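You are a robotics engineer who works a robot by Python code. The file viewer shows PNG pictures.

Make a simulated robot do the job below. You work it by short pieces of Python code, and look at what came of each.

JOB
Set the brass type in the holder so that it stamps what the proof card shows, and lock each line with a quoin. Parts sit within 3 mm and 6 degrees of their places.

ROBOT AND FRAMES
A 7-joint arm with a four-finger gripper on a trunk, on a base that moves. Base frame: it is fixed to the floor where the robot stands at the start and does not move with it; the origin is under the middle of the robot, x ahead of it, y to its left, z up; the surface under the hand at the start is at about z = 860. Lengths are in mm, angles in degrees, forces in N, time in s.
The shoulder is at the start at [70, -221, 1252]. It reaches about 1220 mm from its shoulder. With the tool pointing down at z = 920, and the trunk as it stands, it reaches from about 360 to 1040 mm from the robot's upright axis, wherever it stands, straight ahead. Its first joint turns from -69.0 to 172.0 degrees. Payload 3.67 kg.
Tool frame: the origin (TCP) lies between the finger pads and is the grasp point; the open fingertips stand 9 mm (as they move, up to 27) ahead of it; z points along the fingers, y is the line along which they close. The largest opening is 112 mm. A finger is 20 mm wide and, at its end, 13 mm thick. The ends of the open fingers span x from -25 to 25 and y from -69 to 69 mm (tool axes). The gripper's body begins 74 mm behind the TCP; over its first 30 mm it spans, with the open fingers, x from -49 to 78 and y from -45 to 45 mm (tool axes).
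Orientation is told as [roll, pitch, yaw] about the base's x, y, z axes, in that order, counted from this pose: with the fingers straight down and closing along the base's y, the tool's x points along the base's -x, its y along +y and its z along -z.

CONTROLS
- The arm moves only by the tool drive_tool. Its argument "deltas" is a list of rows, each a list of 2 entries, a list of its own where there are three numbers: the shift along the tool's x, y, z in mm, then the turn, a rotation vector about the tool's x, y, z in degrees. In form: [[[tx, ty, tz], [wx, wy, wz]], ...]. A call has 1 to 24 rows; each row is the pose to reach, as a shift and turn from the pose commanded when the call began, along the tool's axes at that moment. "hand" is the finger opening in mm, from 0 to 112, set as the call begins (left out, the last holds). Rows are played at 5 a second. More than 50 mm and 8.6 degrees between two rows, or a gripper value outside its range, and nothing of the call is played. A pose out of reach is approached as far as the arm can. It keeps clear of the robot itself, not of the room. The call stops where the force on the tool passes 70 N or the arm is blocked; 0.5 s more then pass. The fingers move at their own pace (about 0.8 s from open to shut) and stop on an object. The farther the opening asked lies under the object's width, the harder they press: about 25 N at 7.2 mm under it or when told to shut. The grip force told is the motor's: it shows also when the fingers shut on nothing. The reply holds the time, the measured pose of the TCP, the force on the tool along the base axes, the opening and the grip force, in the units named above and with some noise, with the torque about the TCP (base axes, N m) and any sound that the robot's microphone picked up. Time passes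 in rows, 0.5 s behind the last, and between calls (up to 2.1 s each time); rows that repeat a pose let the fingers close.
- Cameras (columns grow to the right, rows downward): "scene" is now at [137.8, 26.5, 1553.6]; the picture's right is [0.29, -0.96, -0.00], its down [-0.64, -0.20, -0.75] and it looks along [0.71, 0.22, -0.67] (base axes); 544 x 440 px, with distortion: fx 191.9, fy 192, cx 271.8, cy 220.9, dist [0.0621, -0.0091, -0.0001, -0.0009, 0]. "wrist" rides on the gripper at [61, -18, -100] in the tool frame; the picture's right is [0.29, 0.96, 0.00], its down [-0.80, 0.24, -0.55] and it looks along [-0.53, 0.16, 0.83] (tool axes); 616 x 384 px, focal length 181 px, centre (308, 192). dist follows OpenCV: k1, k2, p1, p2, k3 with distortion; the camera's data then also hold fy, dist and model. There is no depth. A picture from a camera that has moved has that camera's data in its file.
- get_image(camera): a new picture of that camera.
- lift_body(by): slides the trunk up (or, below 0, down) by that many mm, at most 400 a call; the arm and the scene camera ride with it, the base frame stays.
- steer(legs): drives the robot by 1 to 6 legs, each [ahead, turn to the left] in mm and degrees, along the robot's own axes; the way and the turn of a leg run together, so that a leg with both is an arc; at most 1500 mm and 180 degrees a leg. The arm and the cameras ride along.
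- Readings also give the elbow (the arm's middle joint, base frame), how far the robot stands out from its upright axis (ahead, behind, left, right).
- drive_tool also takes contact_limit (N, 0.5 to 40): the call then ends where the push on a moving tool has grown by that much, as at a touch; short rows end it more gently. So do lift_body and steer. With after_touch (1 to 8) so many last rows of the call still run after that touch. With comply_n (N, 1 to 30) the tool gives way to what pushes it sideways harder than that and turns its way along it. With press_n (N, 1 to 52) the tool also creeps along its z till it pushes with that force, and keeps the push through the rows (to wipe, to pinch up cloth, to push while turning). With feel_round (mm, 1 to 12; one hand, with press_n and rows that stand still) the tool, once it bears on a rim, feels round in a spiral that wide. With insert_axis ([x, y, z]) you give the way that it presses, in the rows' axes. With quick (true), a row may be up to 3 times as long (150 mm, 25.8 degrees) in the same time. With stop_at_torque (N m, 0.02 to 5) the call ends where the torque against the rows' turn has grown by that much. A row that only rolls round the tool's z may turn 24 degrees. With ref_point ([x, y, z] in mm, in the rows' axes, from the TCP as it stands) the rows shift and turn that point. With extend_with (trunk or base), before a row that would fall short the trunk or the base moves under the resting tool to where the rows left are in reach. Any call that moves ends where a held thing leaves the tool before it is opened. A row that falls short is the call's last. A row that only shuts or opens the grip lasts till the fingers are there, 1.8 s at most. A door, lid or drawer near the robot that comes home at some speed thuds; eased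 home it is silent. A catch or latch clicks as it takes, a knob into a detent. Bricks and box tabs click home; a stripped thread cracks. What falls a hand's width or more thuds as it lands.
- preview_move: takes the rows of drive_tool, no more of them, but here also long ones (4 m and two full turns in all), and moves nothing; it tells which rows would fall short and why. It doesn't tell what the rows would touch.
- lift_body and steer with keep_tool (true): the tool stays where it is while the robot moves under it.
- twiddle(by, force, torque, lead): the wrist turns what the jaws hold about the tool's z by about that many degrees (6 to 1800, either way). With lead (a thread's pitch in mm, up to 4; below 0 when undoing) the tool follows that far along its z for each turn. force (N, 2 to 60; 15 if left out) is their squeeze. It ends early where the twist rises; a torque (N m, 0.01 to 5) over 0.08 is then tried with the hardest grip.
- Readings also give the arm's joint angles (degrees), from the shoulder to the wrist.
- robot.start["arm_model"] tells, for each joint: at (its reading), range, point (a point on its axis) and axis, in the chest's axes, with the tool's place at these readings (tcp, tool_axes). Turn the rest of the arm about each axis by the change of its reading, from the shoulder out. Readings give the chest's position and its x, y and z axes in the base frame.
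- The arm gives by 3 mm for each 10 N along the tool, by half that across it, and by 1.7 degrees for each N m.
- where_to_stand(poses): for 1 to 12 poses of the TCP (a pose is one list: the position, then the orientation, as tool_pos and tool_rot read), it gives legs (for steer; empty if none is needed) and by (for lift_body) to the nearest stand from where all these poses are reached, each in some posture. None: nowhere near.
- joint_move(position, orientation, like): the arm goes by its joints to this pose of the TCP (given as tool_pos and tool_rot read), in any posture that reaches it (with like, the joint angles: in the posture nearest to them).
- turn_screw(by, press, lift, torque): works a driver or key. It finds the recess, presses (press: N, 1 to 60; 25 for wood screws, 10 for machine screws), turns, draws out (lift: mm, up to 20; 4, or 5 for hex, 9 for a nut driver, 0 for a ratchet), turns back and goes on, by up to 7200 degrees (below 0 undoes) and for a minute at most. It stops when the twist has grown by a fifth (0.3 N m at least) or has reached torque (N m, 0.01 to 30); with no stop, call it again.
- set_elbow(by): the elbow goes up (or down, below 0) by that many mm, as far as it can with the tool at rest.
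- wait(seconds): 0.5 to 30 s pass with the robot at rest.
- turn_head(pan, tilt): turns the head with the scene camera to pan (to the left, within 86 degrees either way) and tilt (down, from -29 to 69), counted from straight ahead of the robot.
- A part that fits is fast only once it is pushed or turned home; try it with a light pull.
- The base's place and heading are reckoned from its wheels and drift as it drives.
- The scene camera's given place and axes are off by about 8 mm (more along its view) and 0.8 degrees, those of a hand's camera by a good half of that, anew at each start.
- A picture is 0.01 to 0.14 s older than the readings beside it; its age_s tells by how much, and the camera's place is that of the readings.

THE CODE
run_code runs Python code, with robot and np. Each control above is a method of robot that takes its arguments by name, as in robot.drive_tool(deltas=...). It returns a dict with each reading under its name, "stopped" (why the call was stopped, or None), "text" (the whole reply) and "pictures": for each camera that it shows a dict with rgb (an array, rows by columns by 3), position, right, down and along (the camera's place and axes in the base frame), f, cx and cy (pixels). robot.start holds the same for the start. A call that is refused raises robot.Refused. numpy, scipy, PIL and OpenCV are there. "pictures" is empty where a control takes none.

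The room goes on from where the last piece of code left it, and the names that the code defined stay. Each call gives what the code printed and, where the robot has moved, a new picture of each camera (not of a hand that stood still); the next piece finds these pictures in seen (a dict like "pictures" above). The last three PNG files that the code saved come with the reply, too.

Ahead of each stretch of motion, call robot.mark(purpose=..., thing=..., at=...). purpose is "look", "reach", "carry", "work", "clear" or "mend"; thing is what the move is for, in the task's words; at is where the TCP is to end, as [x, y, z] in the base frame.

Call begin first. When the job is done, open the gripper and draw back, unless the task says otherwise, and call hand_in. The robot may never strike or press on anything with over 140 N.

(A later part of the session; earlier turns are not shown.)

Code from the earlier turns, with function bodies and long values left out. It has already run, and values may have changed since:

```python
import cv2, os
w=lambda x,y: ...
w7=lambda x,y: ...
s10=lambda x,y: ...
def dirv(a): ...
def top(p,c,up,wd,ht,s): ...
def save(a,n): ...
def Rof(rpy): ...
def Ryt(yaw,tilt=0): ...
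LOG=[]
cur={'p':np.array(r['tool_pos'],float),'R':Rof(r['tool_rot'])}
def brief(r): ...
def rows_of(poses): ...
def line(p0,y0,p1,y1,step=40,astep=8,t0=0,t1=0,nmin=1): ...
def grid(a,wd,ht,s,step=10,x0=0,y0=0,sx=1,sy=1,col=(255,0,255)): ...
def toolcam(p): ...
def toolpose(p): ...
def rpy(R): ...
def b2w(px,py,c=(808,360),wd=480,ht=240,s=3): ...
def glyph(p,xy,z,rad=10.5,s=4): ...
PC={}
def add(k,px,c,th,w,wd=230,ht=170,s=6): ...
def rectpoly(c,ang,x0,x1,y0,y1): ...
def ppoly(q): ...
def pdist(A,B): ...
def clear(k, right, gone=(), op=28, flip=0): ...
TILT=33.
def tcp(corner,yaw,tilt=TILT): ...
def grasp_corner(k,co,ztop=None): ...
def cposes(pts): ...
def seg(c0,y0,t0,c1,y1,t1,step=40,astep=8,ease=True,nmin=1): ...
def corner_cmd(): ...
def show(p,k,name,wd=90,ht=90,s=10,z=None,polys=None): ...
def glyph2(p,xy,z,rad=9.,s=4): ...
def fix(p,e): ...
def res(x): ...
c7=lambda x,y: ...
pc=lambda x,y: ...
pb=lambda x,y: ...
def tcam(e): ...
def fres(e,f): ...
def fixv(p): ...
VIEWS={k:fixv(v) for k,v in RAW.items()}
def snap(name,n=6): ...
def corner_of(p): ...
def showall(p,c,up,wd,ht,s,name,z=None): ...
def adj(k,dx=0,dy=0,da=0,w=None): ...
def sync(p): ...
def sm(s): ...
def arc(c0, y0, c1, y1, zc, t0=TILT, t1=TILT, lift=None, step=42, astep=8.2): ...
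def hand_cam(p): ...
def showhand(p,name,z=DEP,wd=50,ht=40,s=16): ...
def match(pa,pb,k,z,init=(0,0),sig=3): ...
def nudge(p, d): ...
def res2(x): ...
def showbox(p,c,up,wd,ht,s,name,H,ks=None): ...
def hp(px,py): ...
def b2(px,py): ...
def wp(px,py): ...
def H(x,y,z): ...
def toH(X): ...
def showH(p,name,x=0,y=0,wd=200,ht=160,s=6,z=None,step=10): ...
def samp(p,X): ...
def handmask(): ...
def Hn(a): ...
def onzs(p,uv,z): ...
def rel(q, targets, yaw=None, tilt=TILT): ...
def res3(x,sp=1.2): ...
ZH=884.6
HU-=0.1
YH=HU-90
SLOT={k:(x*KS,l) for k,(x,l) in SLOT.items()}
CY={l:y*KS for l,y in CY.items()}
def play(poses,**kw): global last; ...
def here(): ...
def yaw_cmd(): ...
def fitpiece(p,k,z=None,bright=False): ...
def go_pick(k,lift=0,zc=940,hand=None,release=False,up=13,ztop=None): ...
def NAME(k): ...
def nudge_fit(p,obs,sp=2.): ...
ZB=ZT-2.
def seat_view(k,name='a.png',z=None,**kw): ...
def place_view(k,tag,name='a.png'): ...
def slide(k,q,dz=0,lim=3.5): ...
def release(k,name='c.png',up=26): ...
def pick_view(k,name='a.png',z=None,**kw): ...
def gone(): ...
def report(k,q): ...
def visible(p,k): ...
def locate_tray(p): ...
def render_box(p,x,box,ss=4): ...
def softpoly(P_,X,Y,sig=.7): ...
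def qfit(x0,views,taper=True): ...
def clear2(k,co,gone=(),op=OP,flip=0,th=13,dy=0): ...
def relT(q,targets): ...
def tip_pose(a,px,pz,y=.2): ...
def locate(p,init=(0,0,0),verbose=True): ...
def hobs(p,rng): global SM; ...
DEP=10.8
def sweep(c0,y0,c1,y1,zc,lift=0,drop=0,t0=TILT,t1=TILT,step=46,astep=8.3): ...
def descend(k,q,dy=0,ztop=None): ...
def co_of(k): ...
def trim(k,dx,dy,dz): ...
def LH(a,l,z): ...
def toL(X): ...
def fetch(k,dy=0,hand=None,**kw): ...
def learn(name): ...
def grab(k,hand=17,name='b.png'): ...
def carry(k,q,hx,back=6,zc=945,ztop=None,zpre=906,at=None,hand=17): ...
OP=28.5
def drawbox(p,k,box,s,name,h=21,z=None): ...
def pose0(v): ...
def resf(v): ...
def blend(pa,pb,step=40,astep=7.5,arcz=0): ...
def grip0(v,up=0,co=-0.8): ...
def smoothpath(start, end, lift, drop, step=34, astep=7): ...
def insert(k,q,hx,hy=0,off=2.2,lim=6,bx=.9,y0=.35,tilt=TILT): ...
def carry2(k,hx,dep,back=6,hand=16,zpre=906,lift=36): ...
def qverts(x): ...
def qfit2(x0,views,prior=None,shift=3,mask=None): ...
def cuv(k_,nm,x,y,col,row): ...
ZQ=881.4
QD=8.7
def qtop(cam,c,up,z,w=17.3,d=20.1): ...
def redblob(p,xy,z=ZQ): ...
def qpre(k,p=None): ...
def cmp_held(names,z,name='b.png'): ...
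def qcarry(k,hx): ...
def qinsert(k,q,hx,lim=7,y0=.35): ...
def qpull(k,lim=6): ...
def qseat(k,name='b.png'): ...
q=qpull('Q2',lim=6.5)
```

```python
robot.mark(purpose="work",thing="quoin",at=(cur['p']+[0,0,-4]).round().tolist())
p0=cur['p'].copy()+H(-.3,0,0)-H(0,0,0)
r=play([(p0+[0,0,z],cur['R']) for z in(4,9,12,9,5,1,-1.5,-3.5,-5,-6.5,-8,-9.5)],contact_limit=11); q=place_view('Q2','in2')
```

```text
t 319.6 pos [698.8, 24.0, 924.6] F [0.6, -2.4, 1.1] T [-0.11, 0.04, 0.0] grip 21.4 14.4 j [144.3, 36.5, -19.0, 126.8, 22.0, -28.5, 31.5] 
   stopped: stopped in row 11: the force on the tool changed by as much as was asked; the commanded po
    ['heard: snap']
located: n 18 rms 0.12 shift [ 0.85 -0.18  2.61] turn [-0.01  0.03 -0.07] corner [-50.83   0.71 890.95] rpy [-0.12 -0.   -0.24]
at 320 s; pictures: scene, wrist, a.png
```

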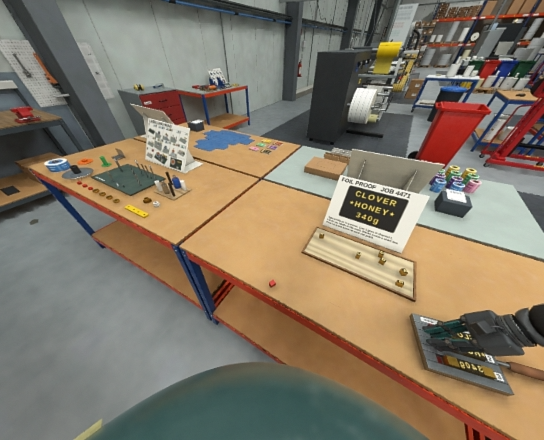

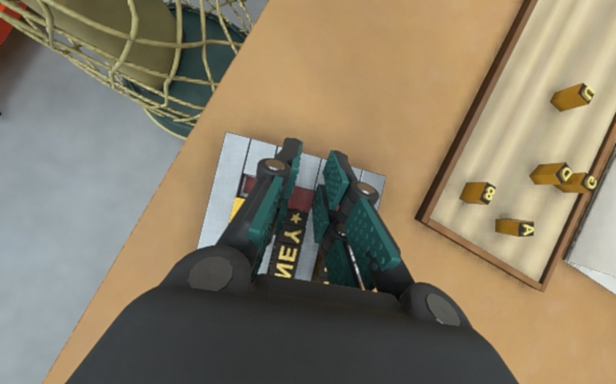

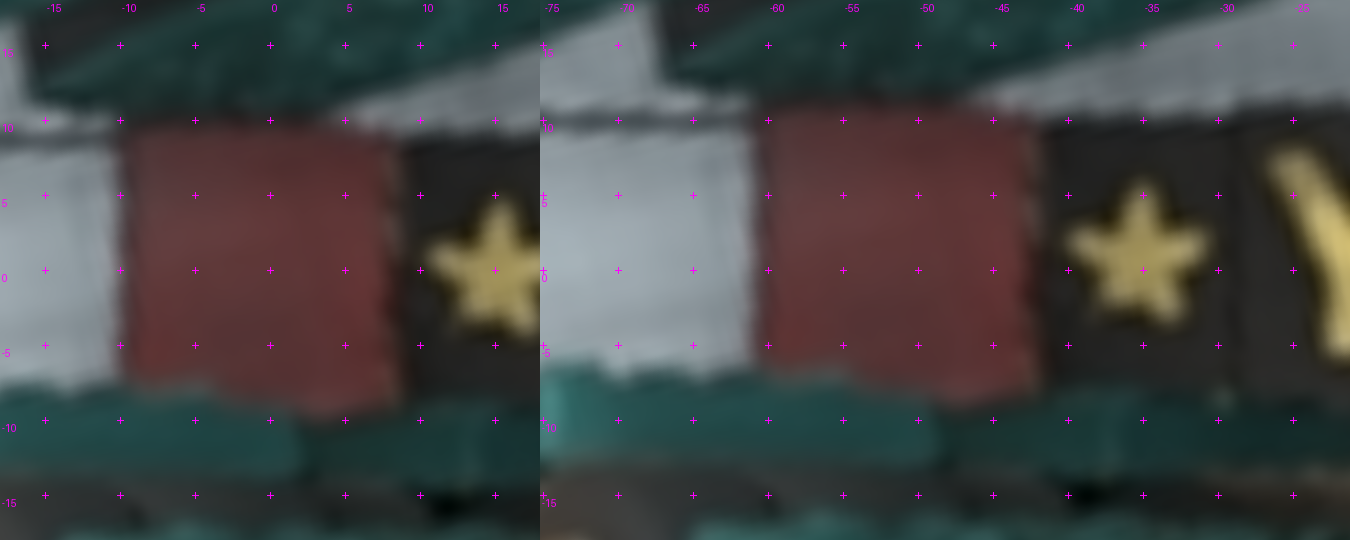

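```python
def qpull(k,lim=3):
    robot.mark(purpose="work",thing="quoin",at=(cur['p']+[0,0,1]).round().tolist())
    p0=cur['p'].copy(); r=play([(p0+[0,0,z],cur['R']) for z in(.5,1,1.4,1.8,2.2,2.6)],contact_limit=lim); print(r['stopped'])
    return place_view(k,'pull')
q=qpull('Q2',2.8)
```

```text
t 320.8 pos [698.8, 24.0, 924.6] F [1.5, -1.7, 1.7] T [-0.05, 0.0, 0.02] grip 21.4 14.6 j [144.3, 36.5, -19.0, 126.8, 22.0, -28.4, 31.5] 
   stopped: stopped in row 3: the force on the tool changed by as much as was asked; the commanded pos
stopped in row 3: the force on the tool changed by as much as was asked; the commanded pose now lies on the row's line, as far along as the tool got
located: n 18 rms 0.12 shift [ 0.95 -0.11  2.77] turn [-0.01  0.03 -0.06] corner [-50.81   0.74 891.11] rpy [-0.1  -0.   -0.21]
at 321 s; pictures: scene, wrist, a.png
```

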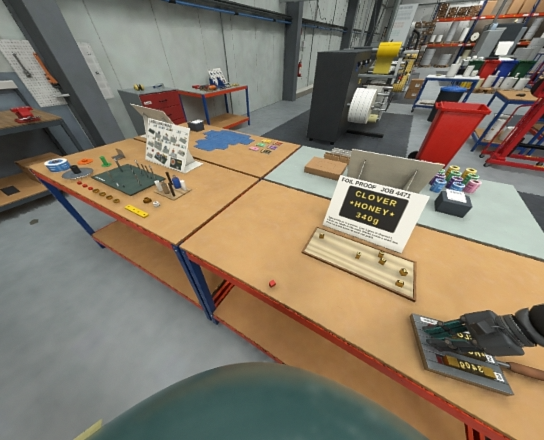

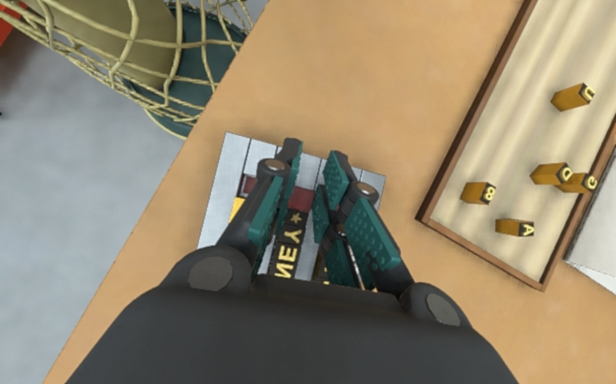

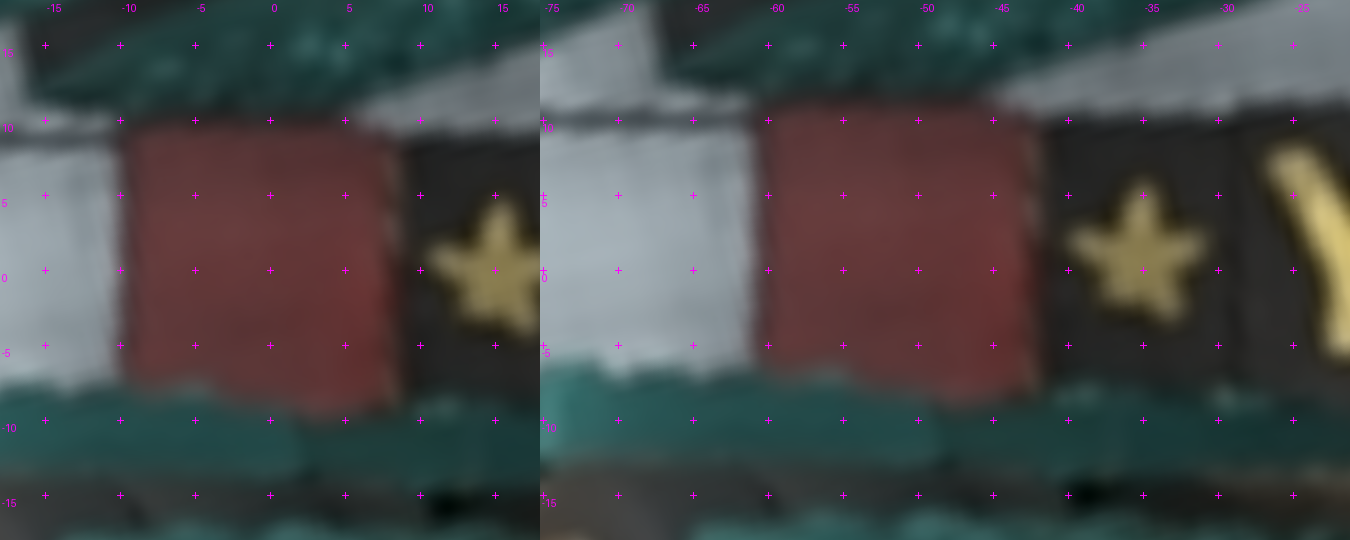

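```python
o=PC['Q3']; v=VIEWS['atQ2']; c,up,w_,e=qtop(v,redblob(v,o['xy']),o['phi'],ZQ); print(c,up,w_); o['xy']=c; o['phi']=up if abs(up+2)<5 else -2; o['co']=1.0
release('Q2'); go_pick('Q3',up=17,ztop=ZQ+DEP-QD,zc=935); q=qpre('Q3')
```

```text
[426.79 452.87] -1.8066267441433526 19.050000000000008
t 322.1 pos [697.9, 24.2, 949.8] F [0.5, 0.4, -0.6] T [0.0, -0.05, 0.0] grip 28.3 0.1 j [147.3, 34.4, -20.5, 127.5, 21.9, -30.8, 32.3] 
   stopped: no
located: n 15 rms 0.12 shift [-0.81 -1.16  0.2 ] turn [-0.01  0.02 -0.05] corner [-51.62  -0.05 915.85] rpy [-0.04  0.04  0.26]
t 325.7 pos [424.1, 458.2, 935.0] F [-0.3, -0.6, -0.7] T [-0.01, 0.0, 0.03] grip 28.3 0.1 j [106.6, 17.1, 56.1, 131.5, 42.8, 48.1, 85.0] 
   stopped: no
Q3 moved [-6.   1.1] turn 0.5 width 17.95 (array([0.4, 0.3, 0.4, 0.2]), array([0.2, 0.5, 0.3, 0.3]), array([0., 0., 0.])) corner vs cmd [-4.58  0.04 -2.73]
at 326 s; pictures: scene, wrist, c.png, a.png
```

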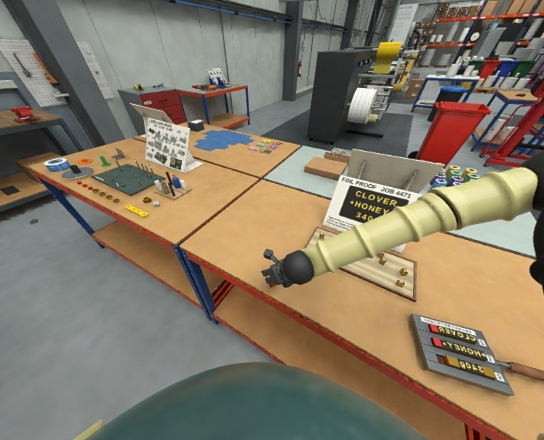

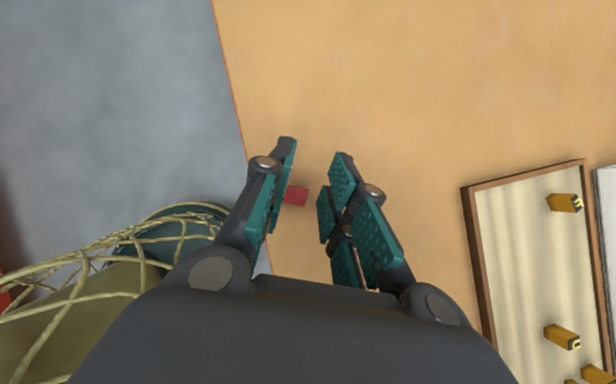

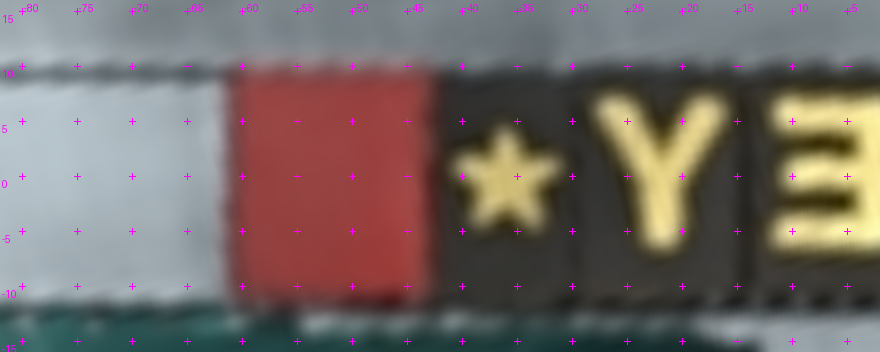

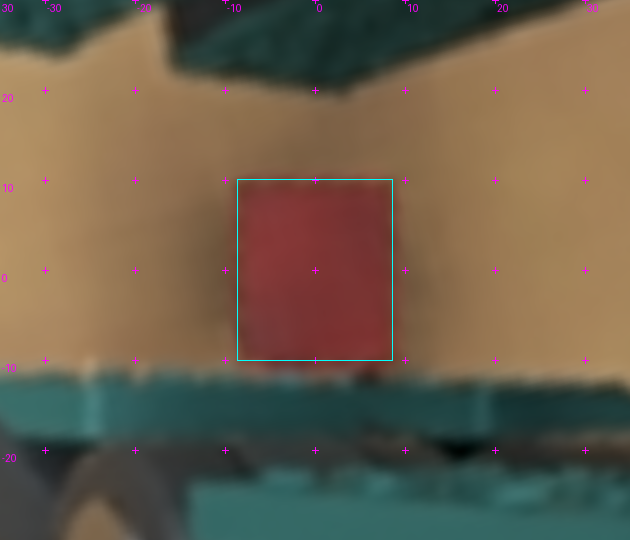

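```python
descend('Q3',q,dy=-.3,ztop=ZQ+DEP-QD-1.0); q=qseat('Q3')
```

```text
t 326.9 pos [422.5, 458.6, 910.2] F [-0.7, 0.4, 0.4] T [0.02, -0.01, 0.0] grip 28.3 0.1 j [103.7, 16.6, 55.4, 130.5, 39.7, 49.2, 86.3] 
   stopped: no
corner depth (raw) 5.8 cmd 7.0
at 327 s; pictures: scene, wrist, b.png
```

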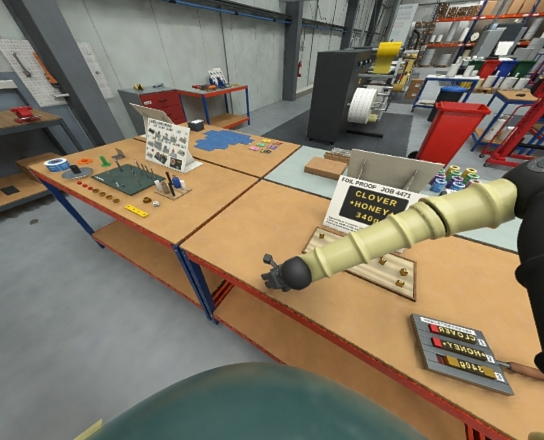

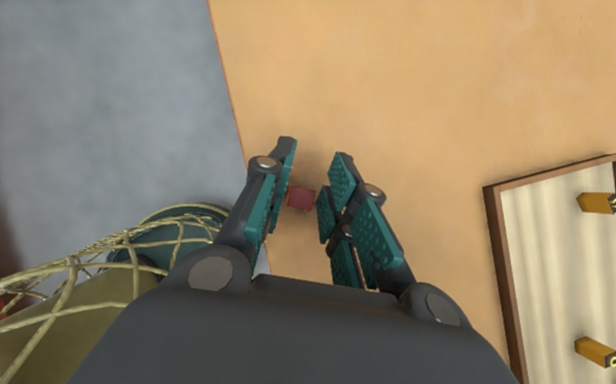

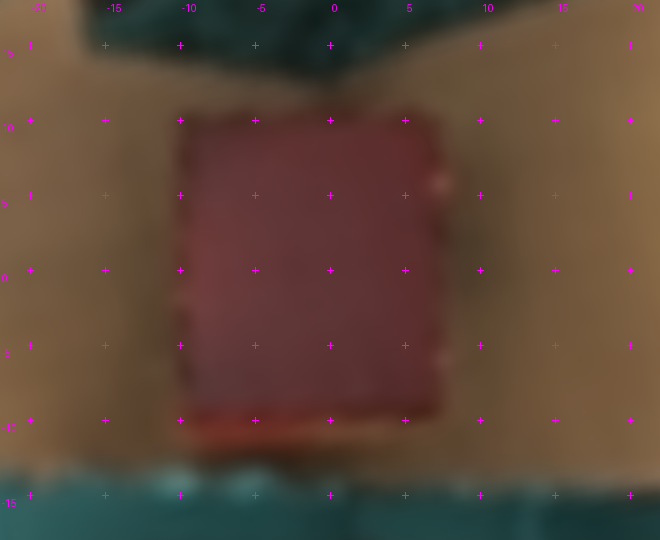

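```python
play([(cur['p']+.3*dirv(PC['Q3']['phi'])+[0,0,-2.3],cur['R'])]); q=qseat('Q3','c.png')
SLOT['Q3']=(-52.0,3)
if grab('Q3',16,'b.png') and qcarry('Q3',-1.3): q=place_view('Q3','over')
```

```text
t 327.3 pos [422.2, 458.6, 907.6] F [-0.1, -0.5, 0.4] T [0.01, 0.03, -0.02] grip 28.3 0.0 j [103.5, 16.6, 55.3, 130.4, 39.5, 49.2, 86.3] 
   stopped: no
corner depth (raw) 8.9 cmd 9.3
t 328.2 pos [421.7, 458.4, 907.4] F [0.1, -0.1, 1.4] T [-0.02, 0.04, -0.01] grip 21.3 14.5 j [103.4, 16.5, 55.3, 130.4, 39.5, 49.2, 86.3] 
   stopped: no
    ['mean force: [-0.22, -0.23, 0.11]']
22
t 333.1 pos [667.7, -2.1, 947.4] F [0.5, 0.1, 0.0] T [-0.02, 0.01, -0.01] grip 21.3 14.8 j [149.2, 35.2, -24.5, 131.6, 23.6, -28.6, 27.2] 
   stopped: no
located: n 7 rms 0.22 shift [0.9  0.11 0.34] turn [ 0.02 -0.01  0.09] corner [-49.86 -39.49 911.41] rpy [0.11 0.06 0.3 ]
at 333 s; pictures: scene, wrist, c.png, b.png, a.png
```

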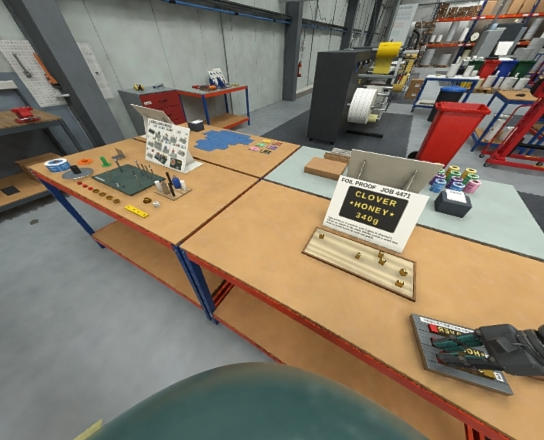

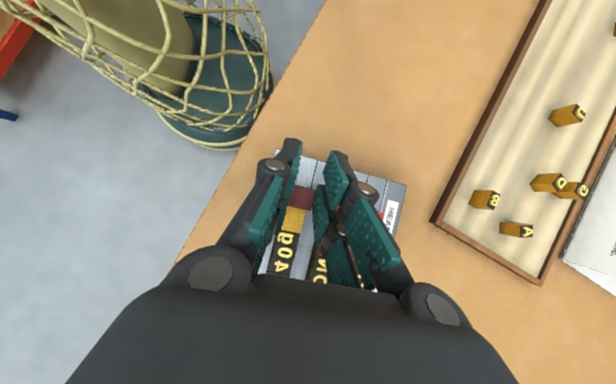

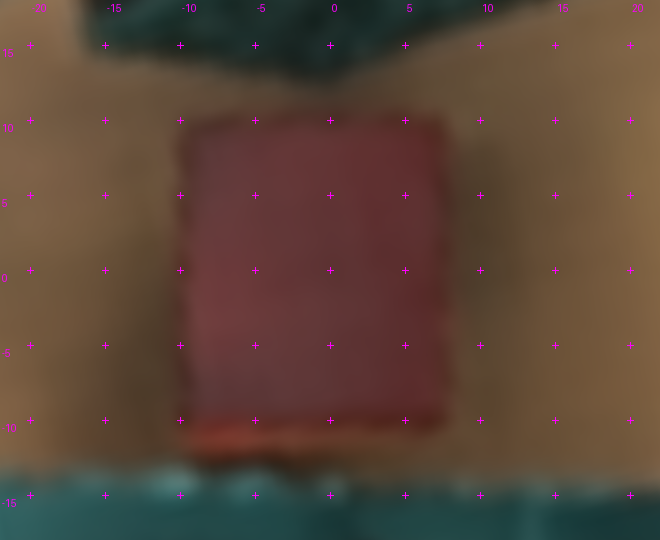

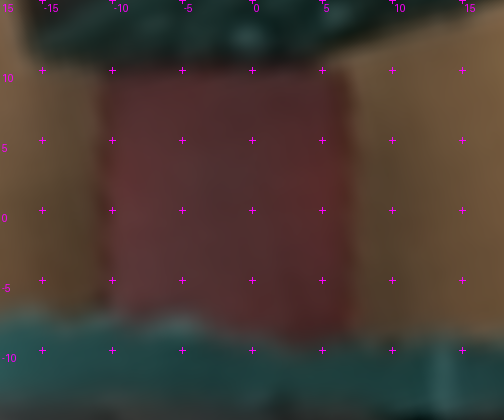

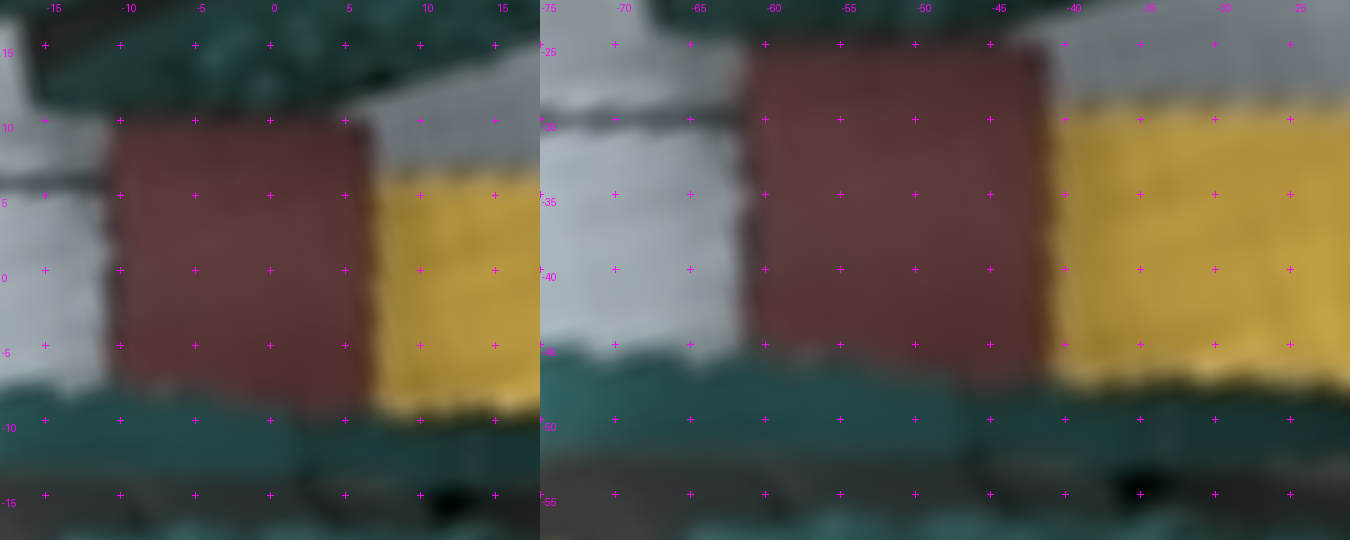

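```python
ims=[grid(top(v,H(-25,CY[3],ZH+12.5),HU,90,30,12),90,30,12,step=5,x0=-25,y0=CY[3]) for v in(q,VIEWS['leftB1'])]; save(np.vstack(ims),'a.png')
g1=[top(v,H(-2,CY[3]+1,ZH+13.5),HU,34,14,10).astype(np.float32).mean(2) for v in(q,)][0]
g2=top(VIEWS['leftB1'],H(-2,CY[3]+1,ZH+13.5),HU,40,20,10).astype(np.float32).mean(2)
m=cv2.matchTemplate(g2,g1,cv2.TM_CCOEFF_NORMED); _,sc,_,loc=cv2.minMaxLoc(m); print(sc,'true minus located',(loc[0]-30)/10,-(loc[1]-30)/10)
```

```text
0.981662929058075 true minus located 1.3 -1.0
at 333 s; pictures: a.png
```

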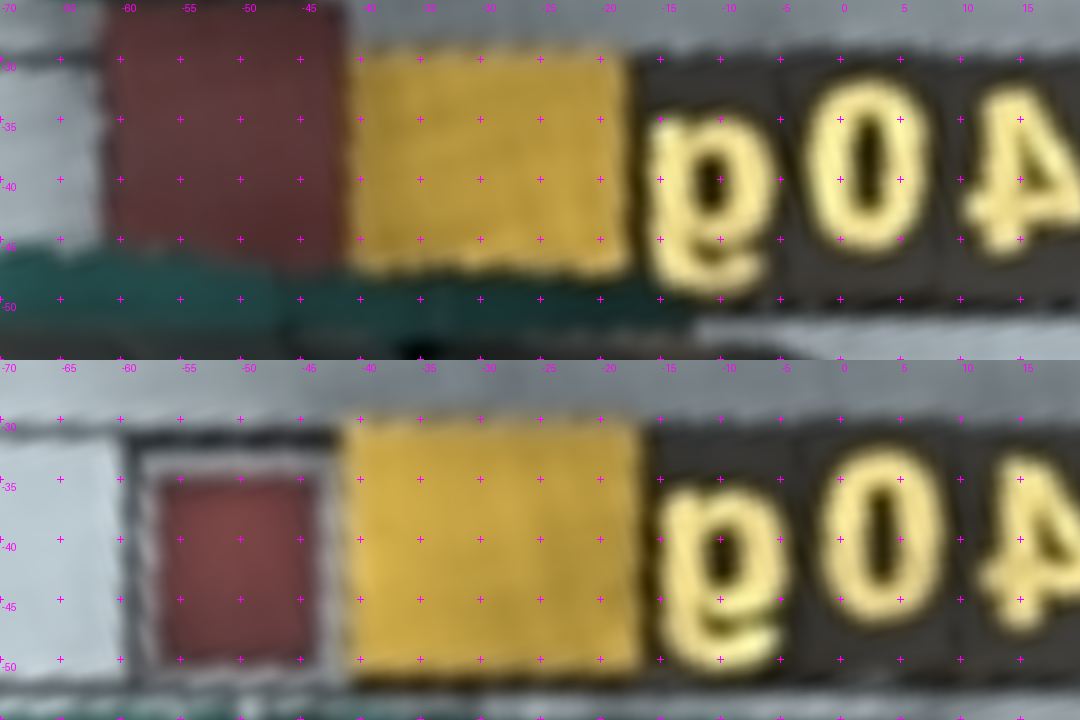

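```python
x=-50.7; y=CY[3]+0.9; yw=yaw_cmd()-np.clip(corner_of(q)[1][2]-YH,-1.5,1.5)*.6
r=play(rel(q,[H(x,y,z) for z in(907,902.5,899,896,893,890.5,888.5,887,885.5,884,882.8)],yaw=yw),contact_limit=10); q=place_view('Q3','in')
```

```text
t 334.6 pos [667.2, 0.6, 932.8] F [-0.7, -0.2, 2.3] T [0.0, 0.04, 0.02] grip 21.3 14.5 j [147.5, 36.5, -23.5, 131.3, 23.6, -27.1, 26.7] 
   stopped: stopped in row 5: the force on the tool changed by as much as was asked; the commanded pos
located: n 11 rms 0.21 shift [ 0.42 -1.42  0.91] turn [ 0.04 -0.02  0.1 ] corner [-51.89 -40.82 898.86] rpy [0.04 0.04 0.37]
at 335 s; pictures: scene, wrist, a.png
```

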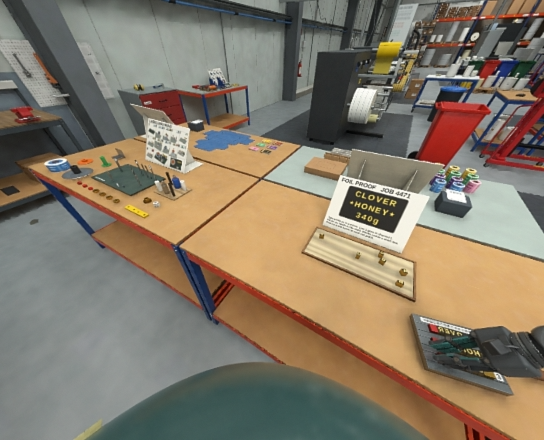

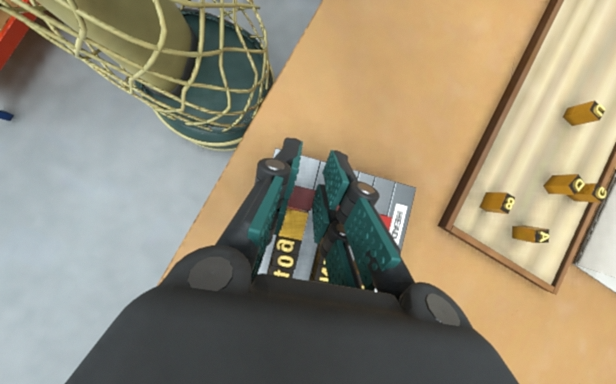

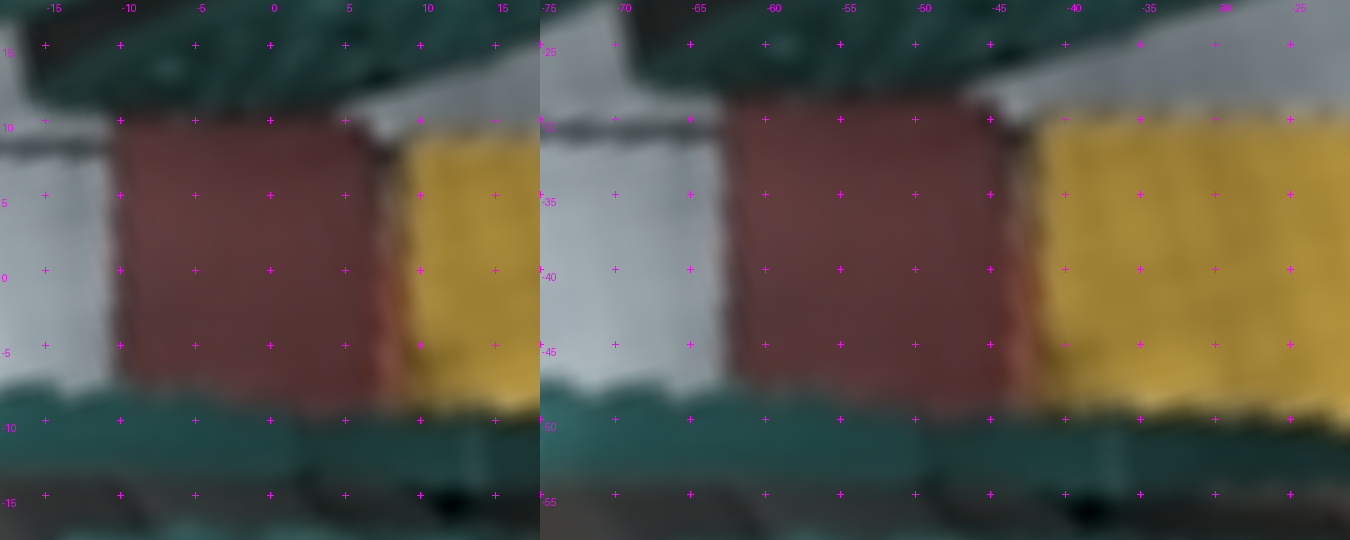

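```python
robot.mark(purpose="mend",thing="quoin",at=tcp(H(-50.2,CY[3],888),YH)[0].round().tolist())
cur['R']=Ryt(yw,TILT)
x=-50.6; y=CY[3]+0.55
r=play(rel(q,[H(-51.3,-40.3,901.5),H(x,y,901.5)]+[H(x,y,z) for z in(899.5,897,894,891,888.5,887,885.5,884,882.8)],yaw=yw),contact_limit=10); q=place_view('Q3','in2')
```

```text
t 337.3 pos [668.6, -2.5, 921.8] F [-3.2, -1.9, 0.9] T [0.02, 0.07, -0.02] grip 21.3 14.5 j [146.1, 37.3, -22.9, 130.6, 23.6, -26.5, 26.4] 
   stopped: stopped in row 11: the force on the tool changed by as much as was asked; the commanded po
    ['heard: snap']
located: n 16 rms 0.19 shift [-0.15 -0.58  0.12] turn [ 0.04 -0.01  0.11] corner [-50.26 -40.01 888.27] rpy [0.04 0.11 0.3 ]
at 337 s; pictures: scene, wrist, a.png
```

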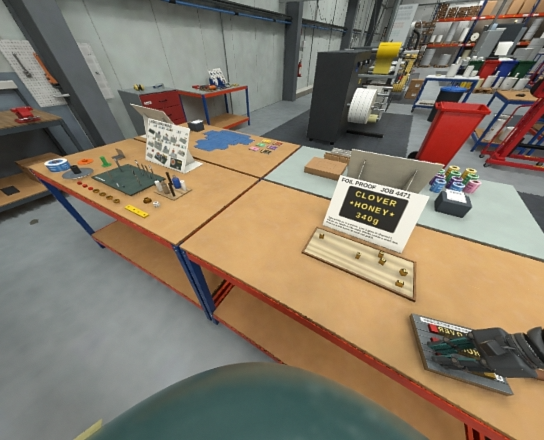

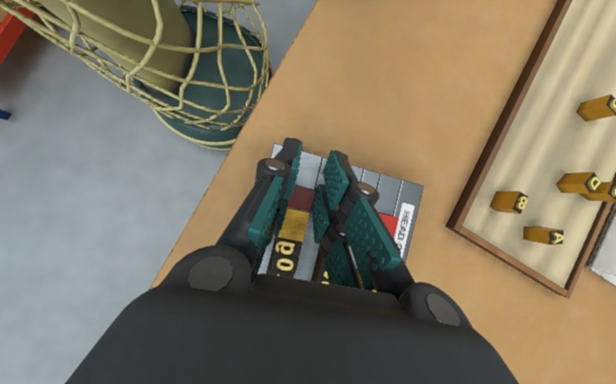

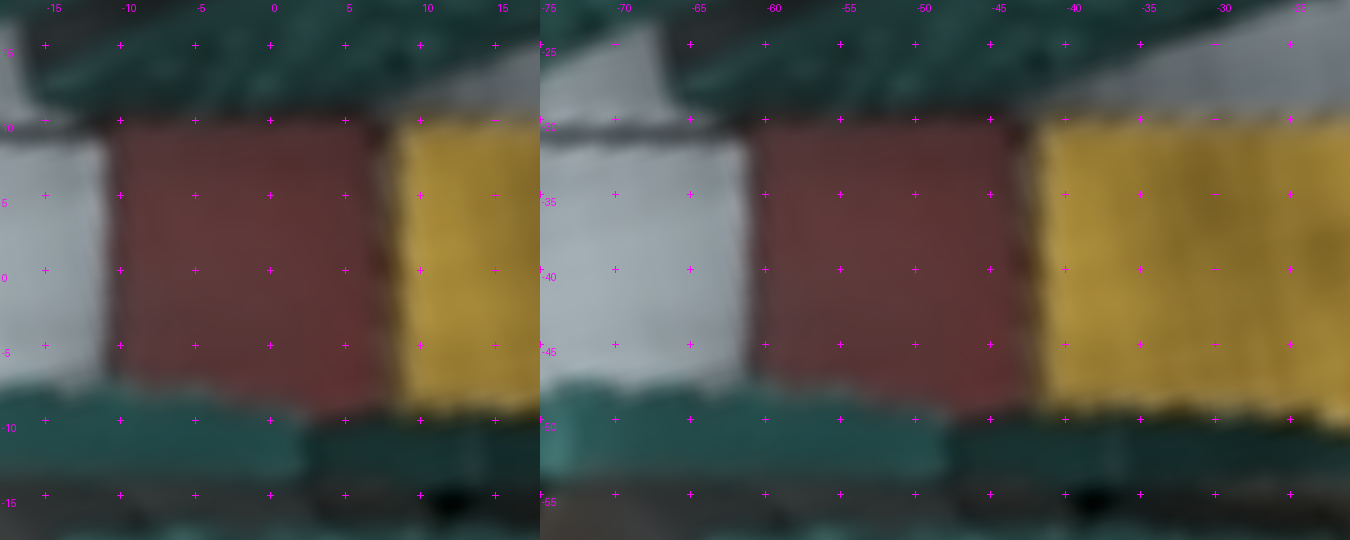

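```python
q=qpull('Q3',2.8)
```

```text
t 338.5 pos [668.5, -2.6, 921.8] F [-1.6, 0.4, -0.2] T [0.02, 0.04, 0.02] grip 21.3 14.3 j [146.1, 37.4, -22.9, 130.6, 23.6, -26.5, 26.3] 
   stopped: stopped in row 3: the force on the tool changed by as much as was asked; the commanded pos
stopped in row 3: the force on the tool changed by as much as was asked; the commanded pose now lies on the row's line, as far along as the tool got
located: n 16 rms 0.19 shift [-0.09 -0.48 -0.03] turn [ 0.04 -0.01  0.11] corner [-50.29 -39.99 888.13] rpy [0.09 0.14 0.32]
at 338 s; pictures: scene, wrist, a.png
```

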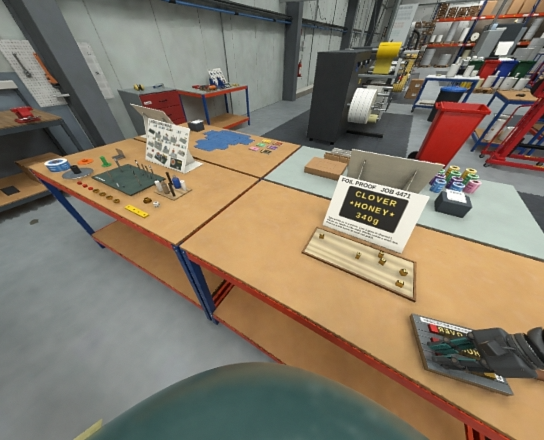

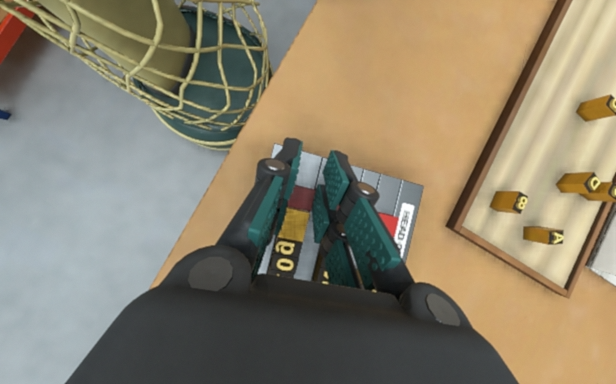

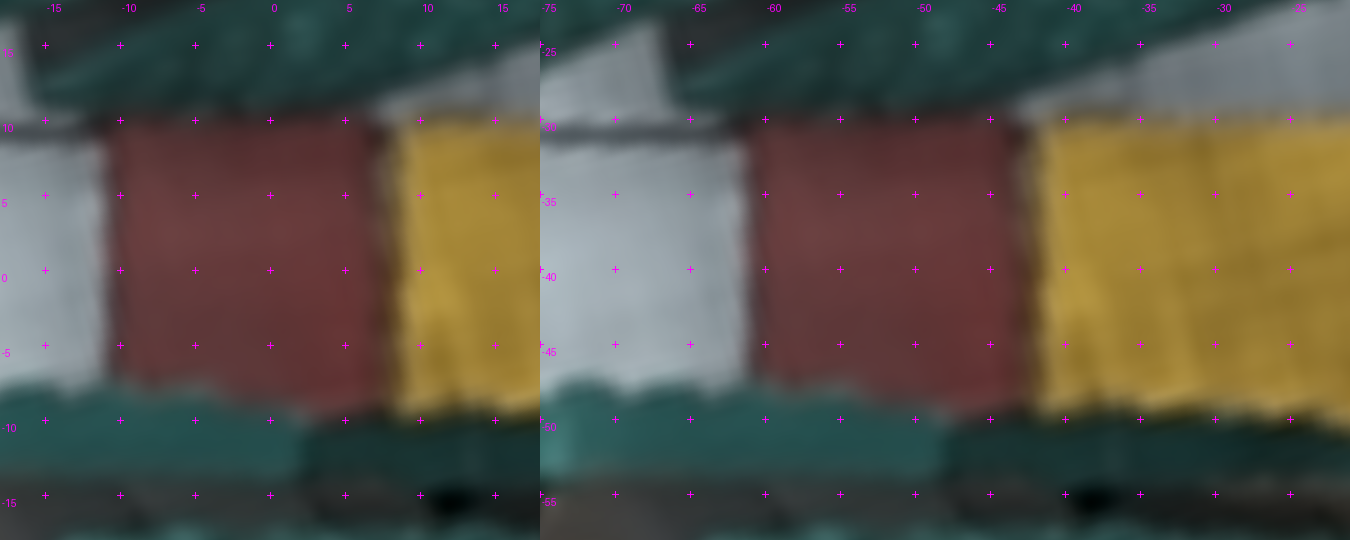

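```python
c0=corner_cmd(); yw=yaw_cmd(); end=H(-8,8,975)
robot.mark(purpose="clear",thing="quoin",at=tcp(end,yw)[0].round().tolist())
play([here()]+cposes([(c0+[0,0,7],yw,TILT),(c0+[0,0,28],yw,TILT)]),hand=OP)
c1=corner_cmd(); play(cposes([(c1+(end-c1)*np.array([a,a,b]),yw,TILT) for a,b in((.1,.3),(.45,.65),(.82,.9),(1,1))]),hand=105)
p=snap('final',10); q=locate(p); VIEWS['final']=q
a=grid(top(q,H(0,0,ZH+13),HU,170,150,7),170,150,7,step=10); save(a,'a.png')
save(np.ascontiguousarray(top(q,H(0,0,ZH+13),HU,150,125,6)[:,::-1]),'b.png')
print([(l['t'],x) for l in LOG for x in l['text'].split('\n') if x.startswith('heard')])
```

```text
t 339.8 pos [668.7, -1.9, 951.5] F [1.3, 0.6, 0.4] T [-0.02, 0.0, -0.02] grip 28.6 0.1 j [149.7, 34.8, -24.8, 131.6, 23.7, -29.1, 27.4] 
   stopped: no
t 341.1 pos [733.2, -5.5, 1009.8] F [0.0, 0.5, 0.3] T [-0.02, 0.0, 0.02] grip 104.3 0.1 j [153.2, 29.5, -27.1, 124.8, 22.9, -41.0, 31.3] 
   stopped: no
located: n 33 rms 0.18 shift [ 1.87 -1.66  0.35] turn [-0.09  0.02 -0.22] corner [ -6.95   8.06 976.35] rpy [ 0.11  0.13 -0.03]
[(300.5, 'heard: snap'), (315.6, 'heard: snap'), (317.0, 'heard: pop'), (319.6, 'heard: snap'), (337.3, 'heard: snap')]
at 341 s; pictures: scene, wrist, a.png, b.png
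```

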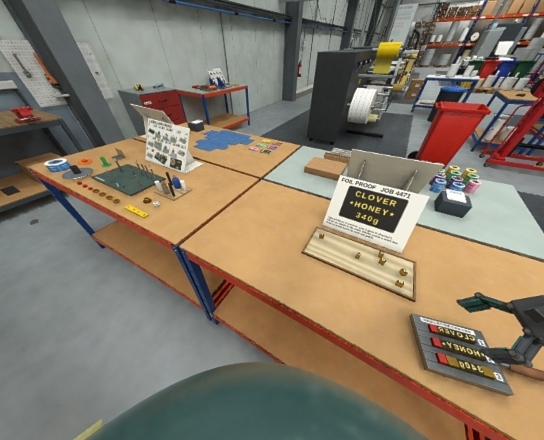

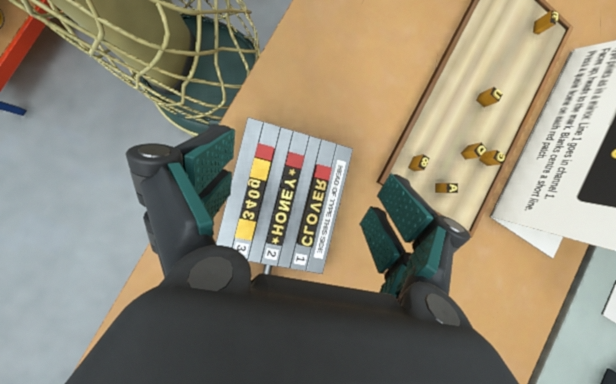

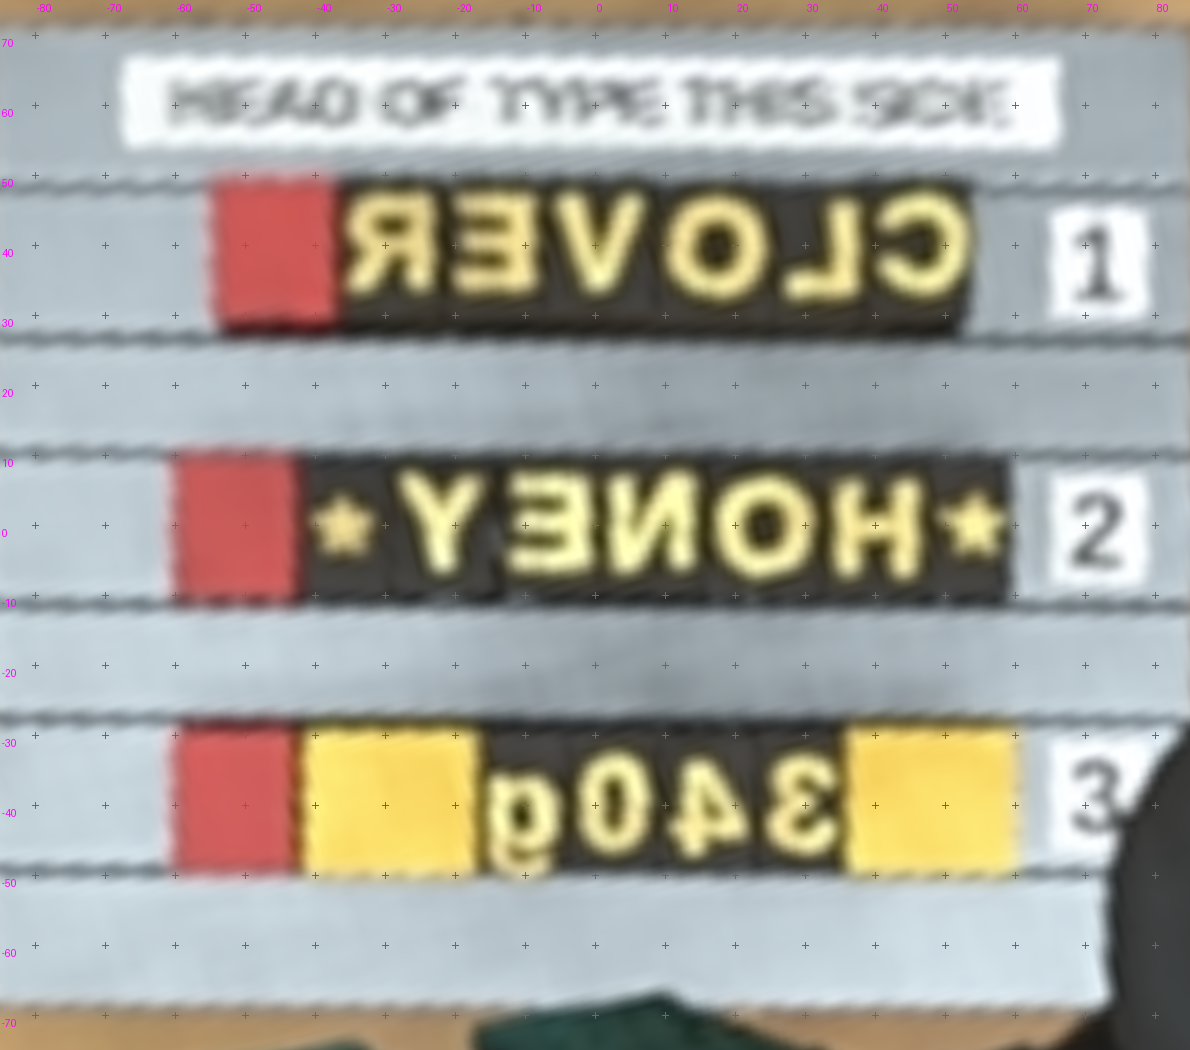

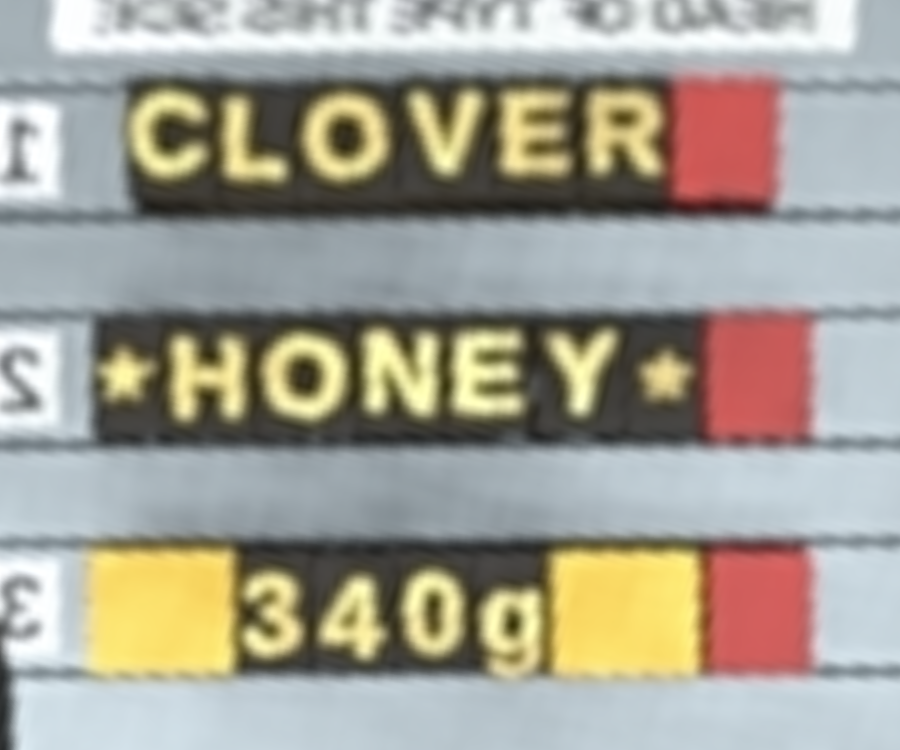

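```python
print({k:o['xy'].round(0).tolist() for k,o in PC.items() if not o.get('gone')})
showall(q,np.array([790,320.]),22,480,210,2.6,'a.png',z=ZB)
```

```text
{'F': [763.0, 516.0], 'U': [802.0, 348.0], 'G': [888.0, 293.0], 'D': [857.0, 269.0], 'A': [877.0, 194.0], '8': [817.0, 177.0]}
at 341 s; pictures: a.png
```

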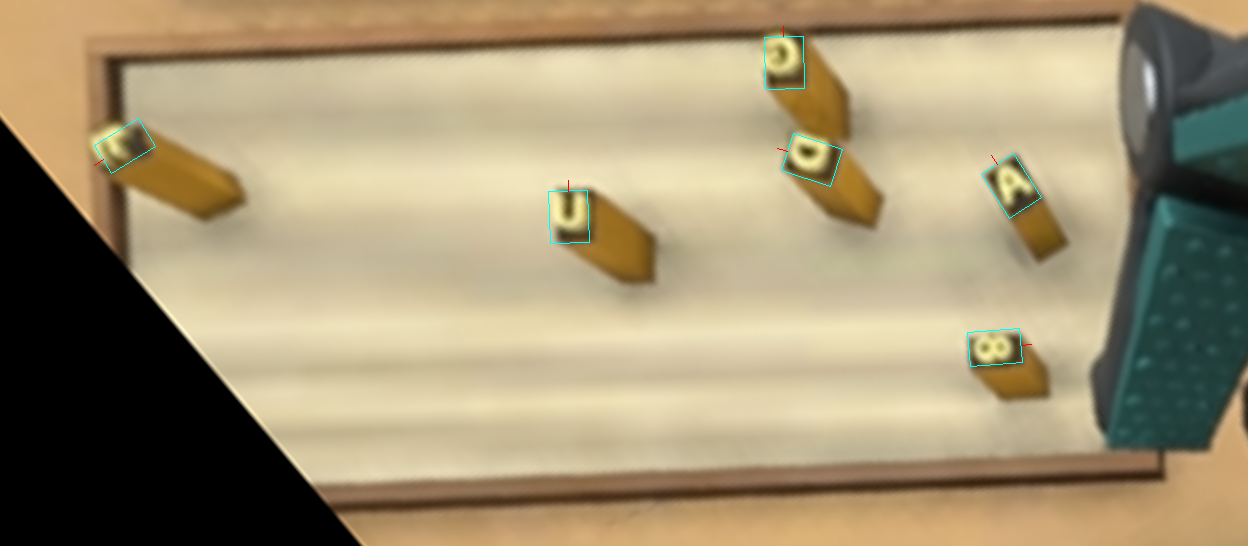

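Request:
hand_in()

```text
Handed in.
```

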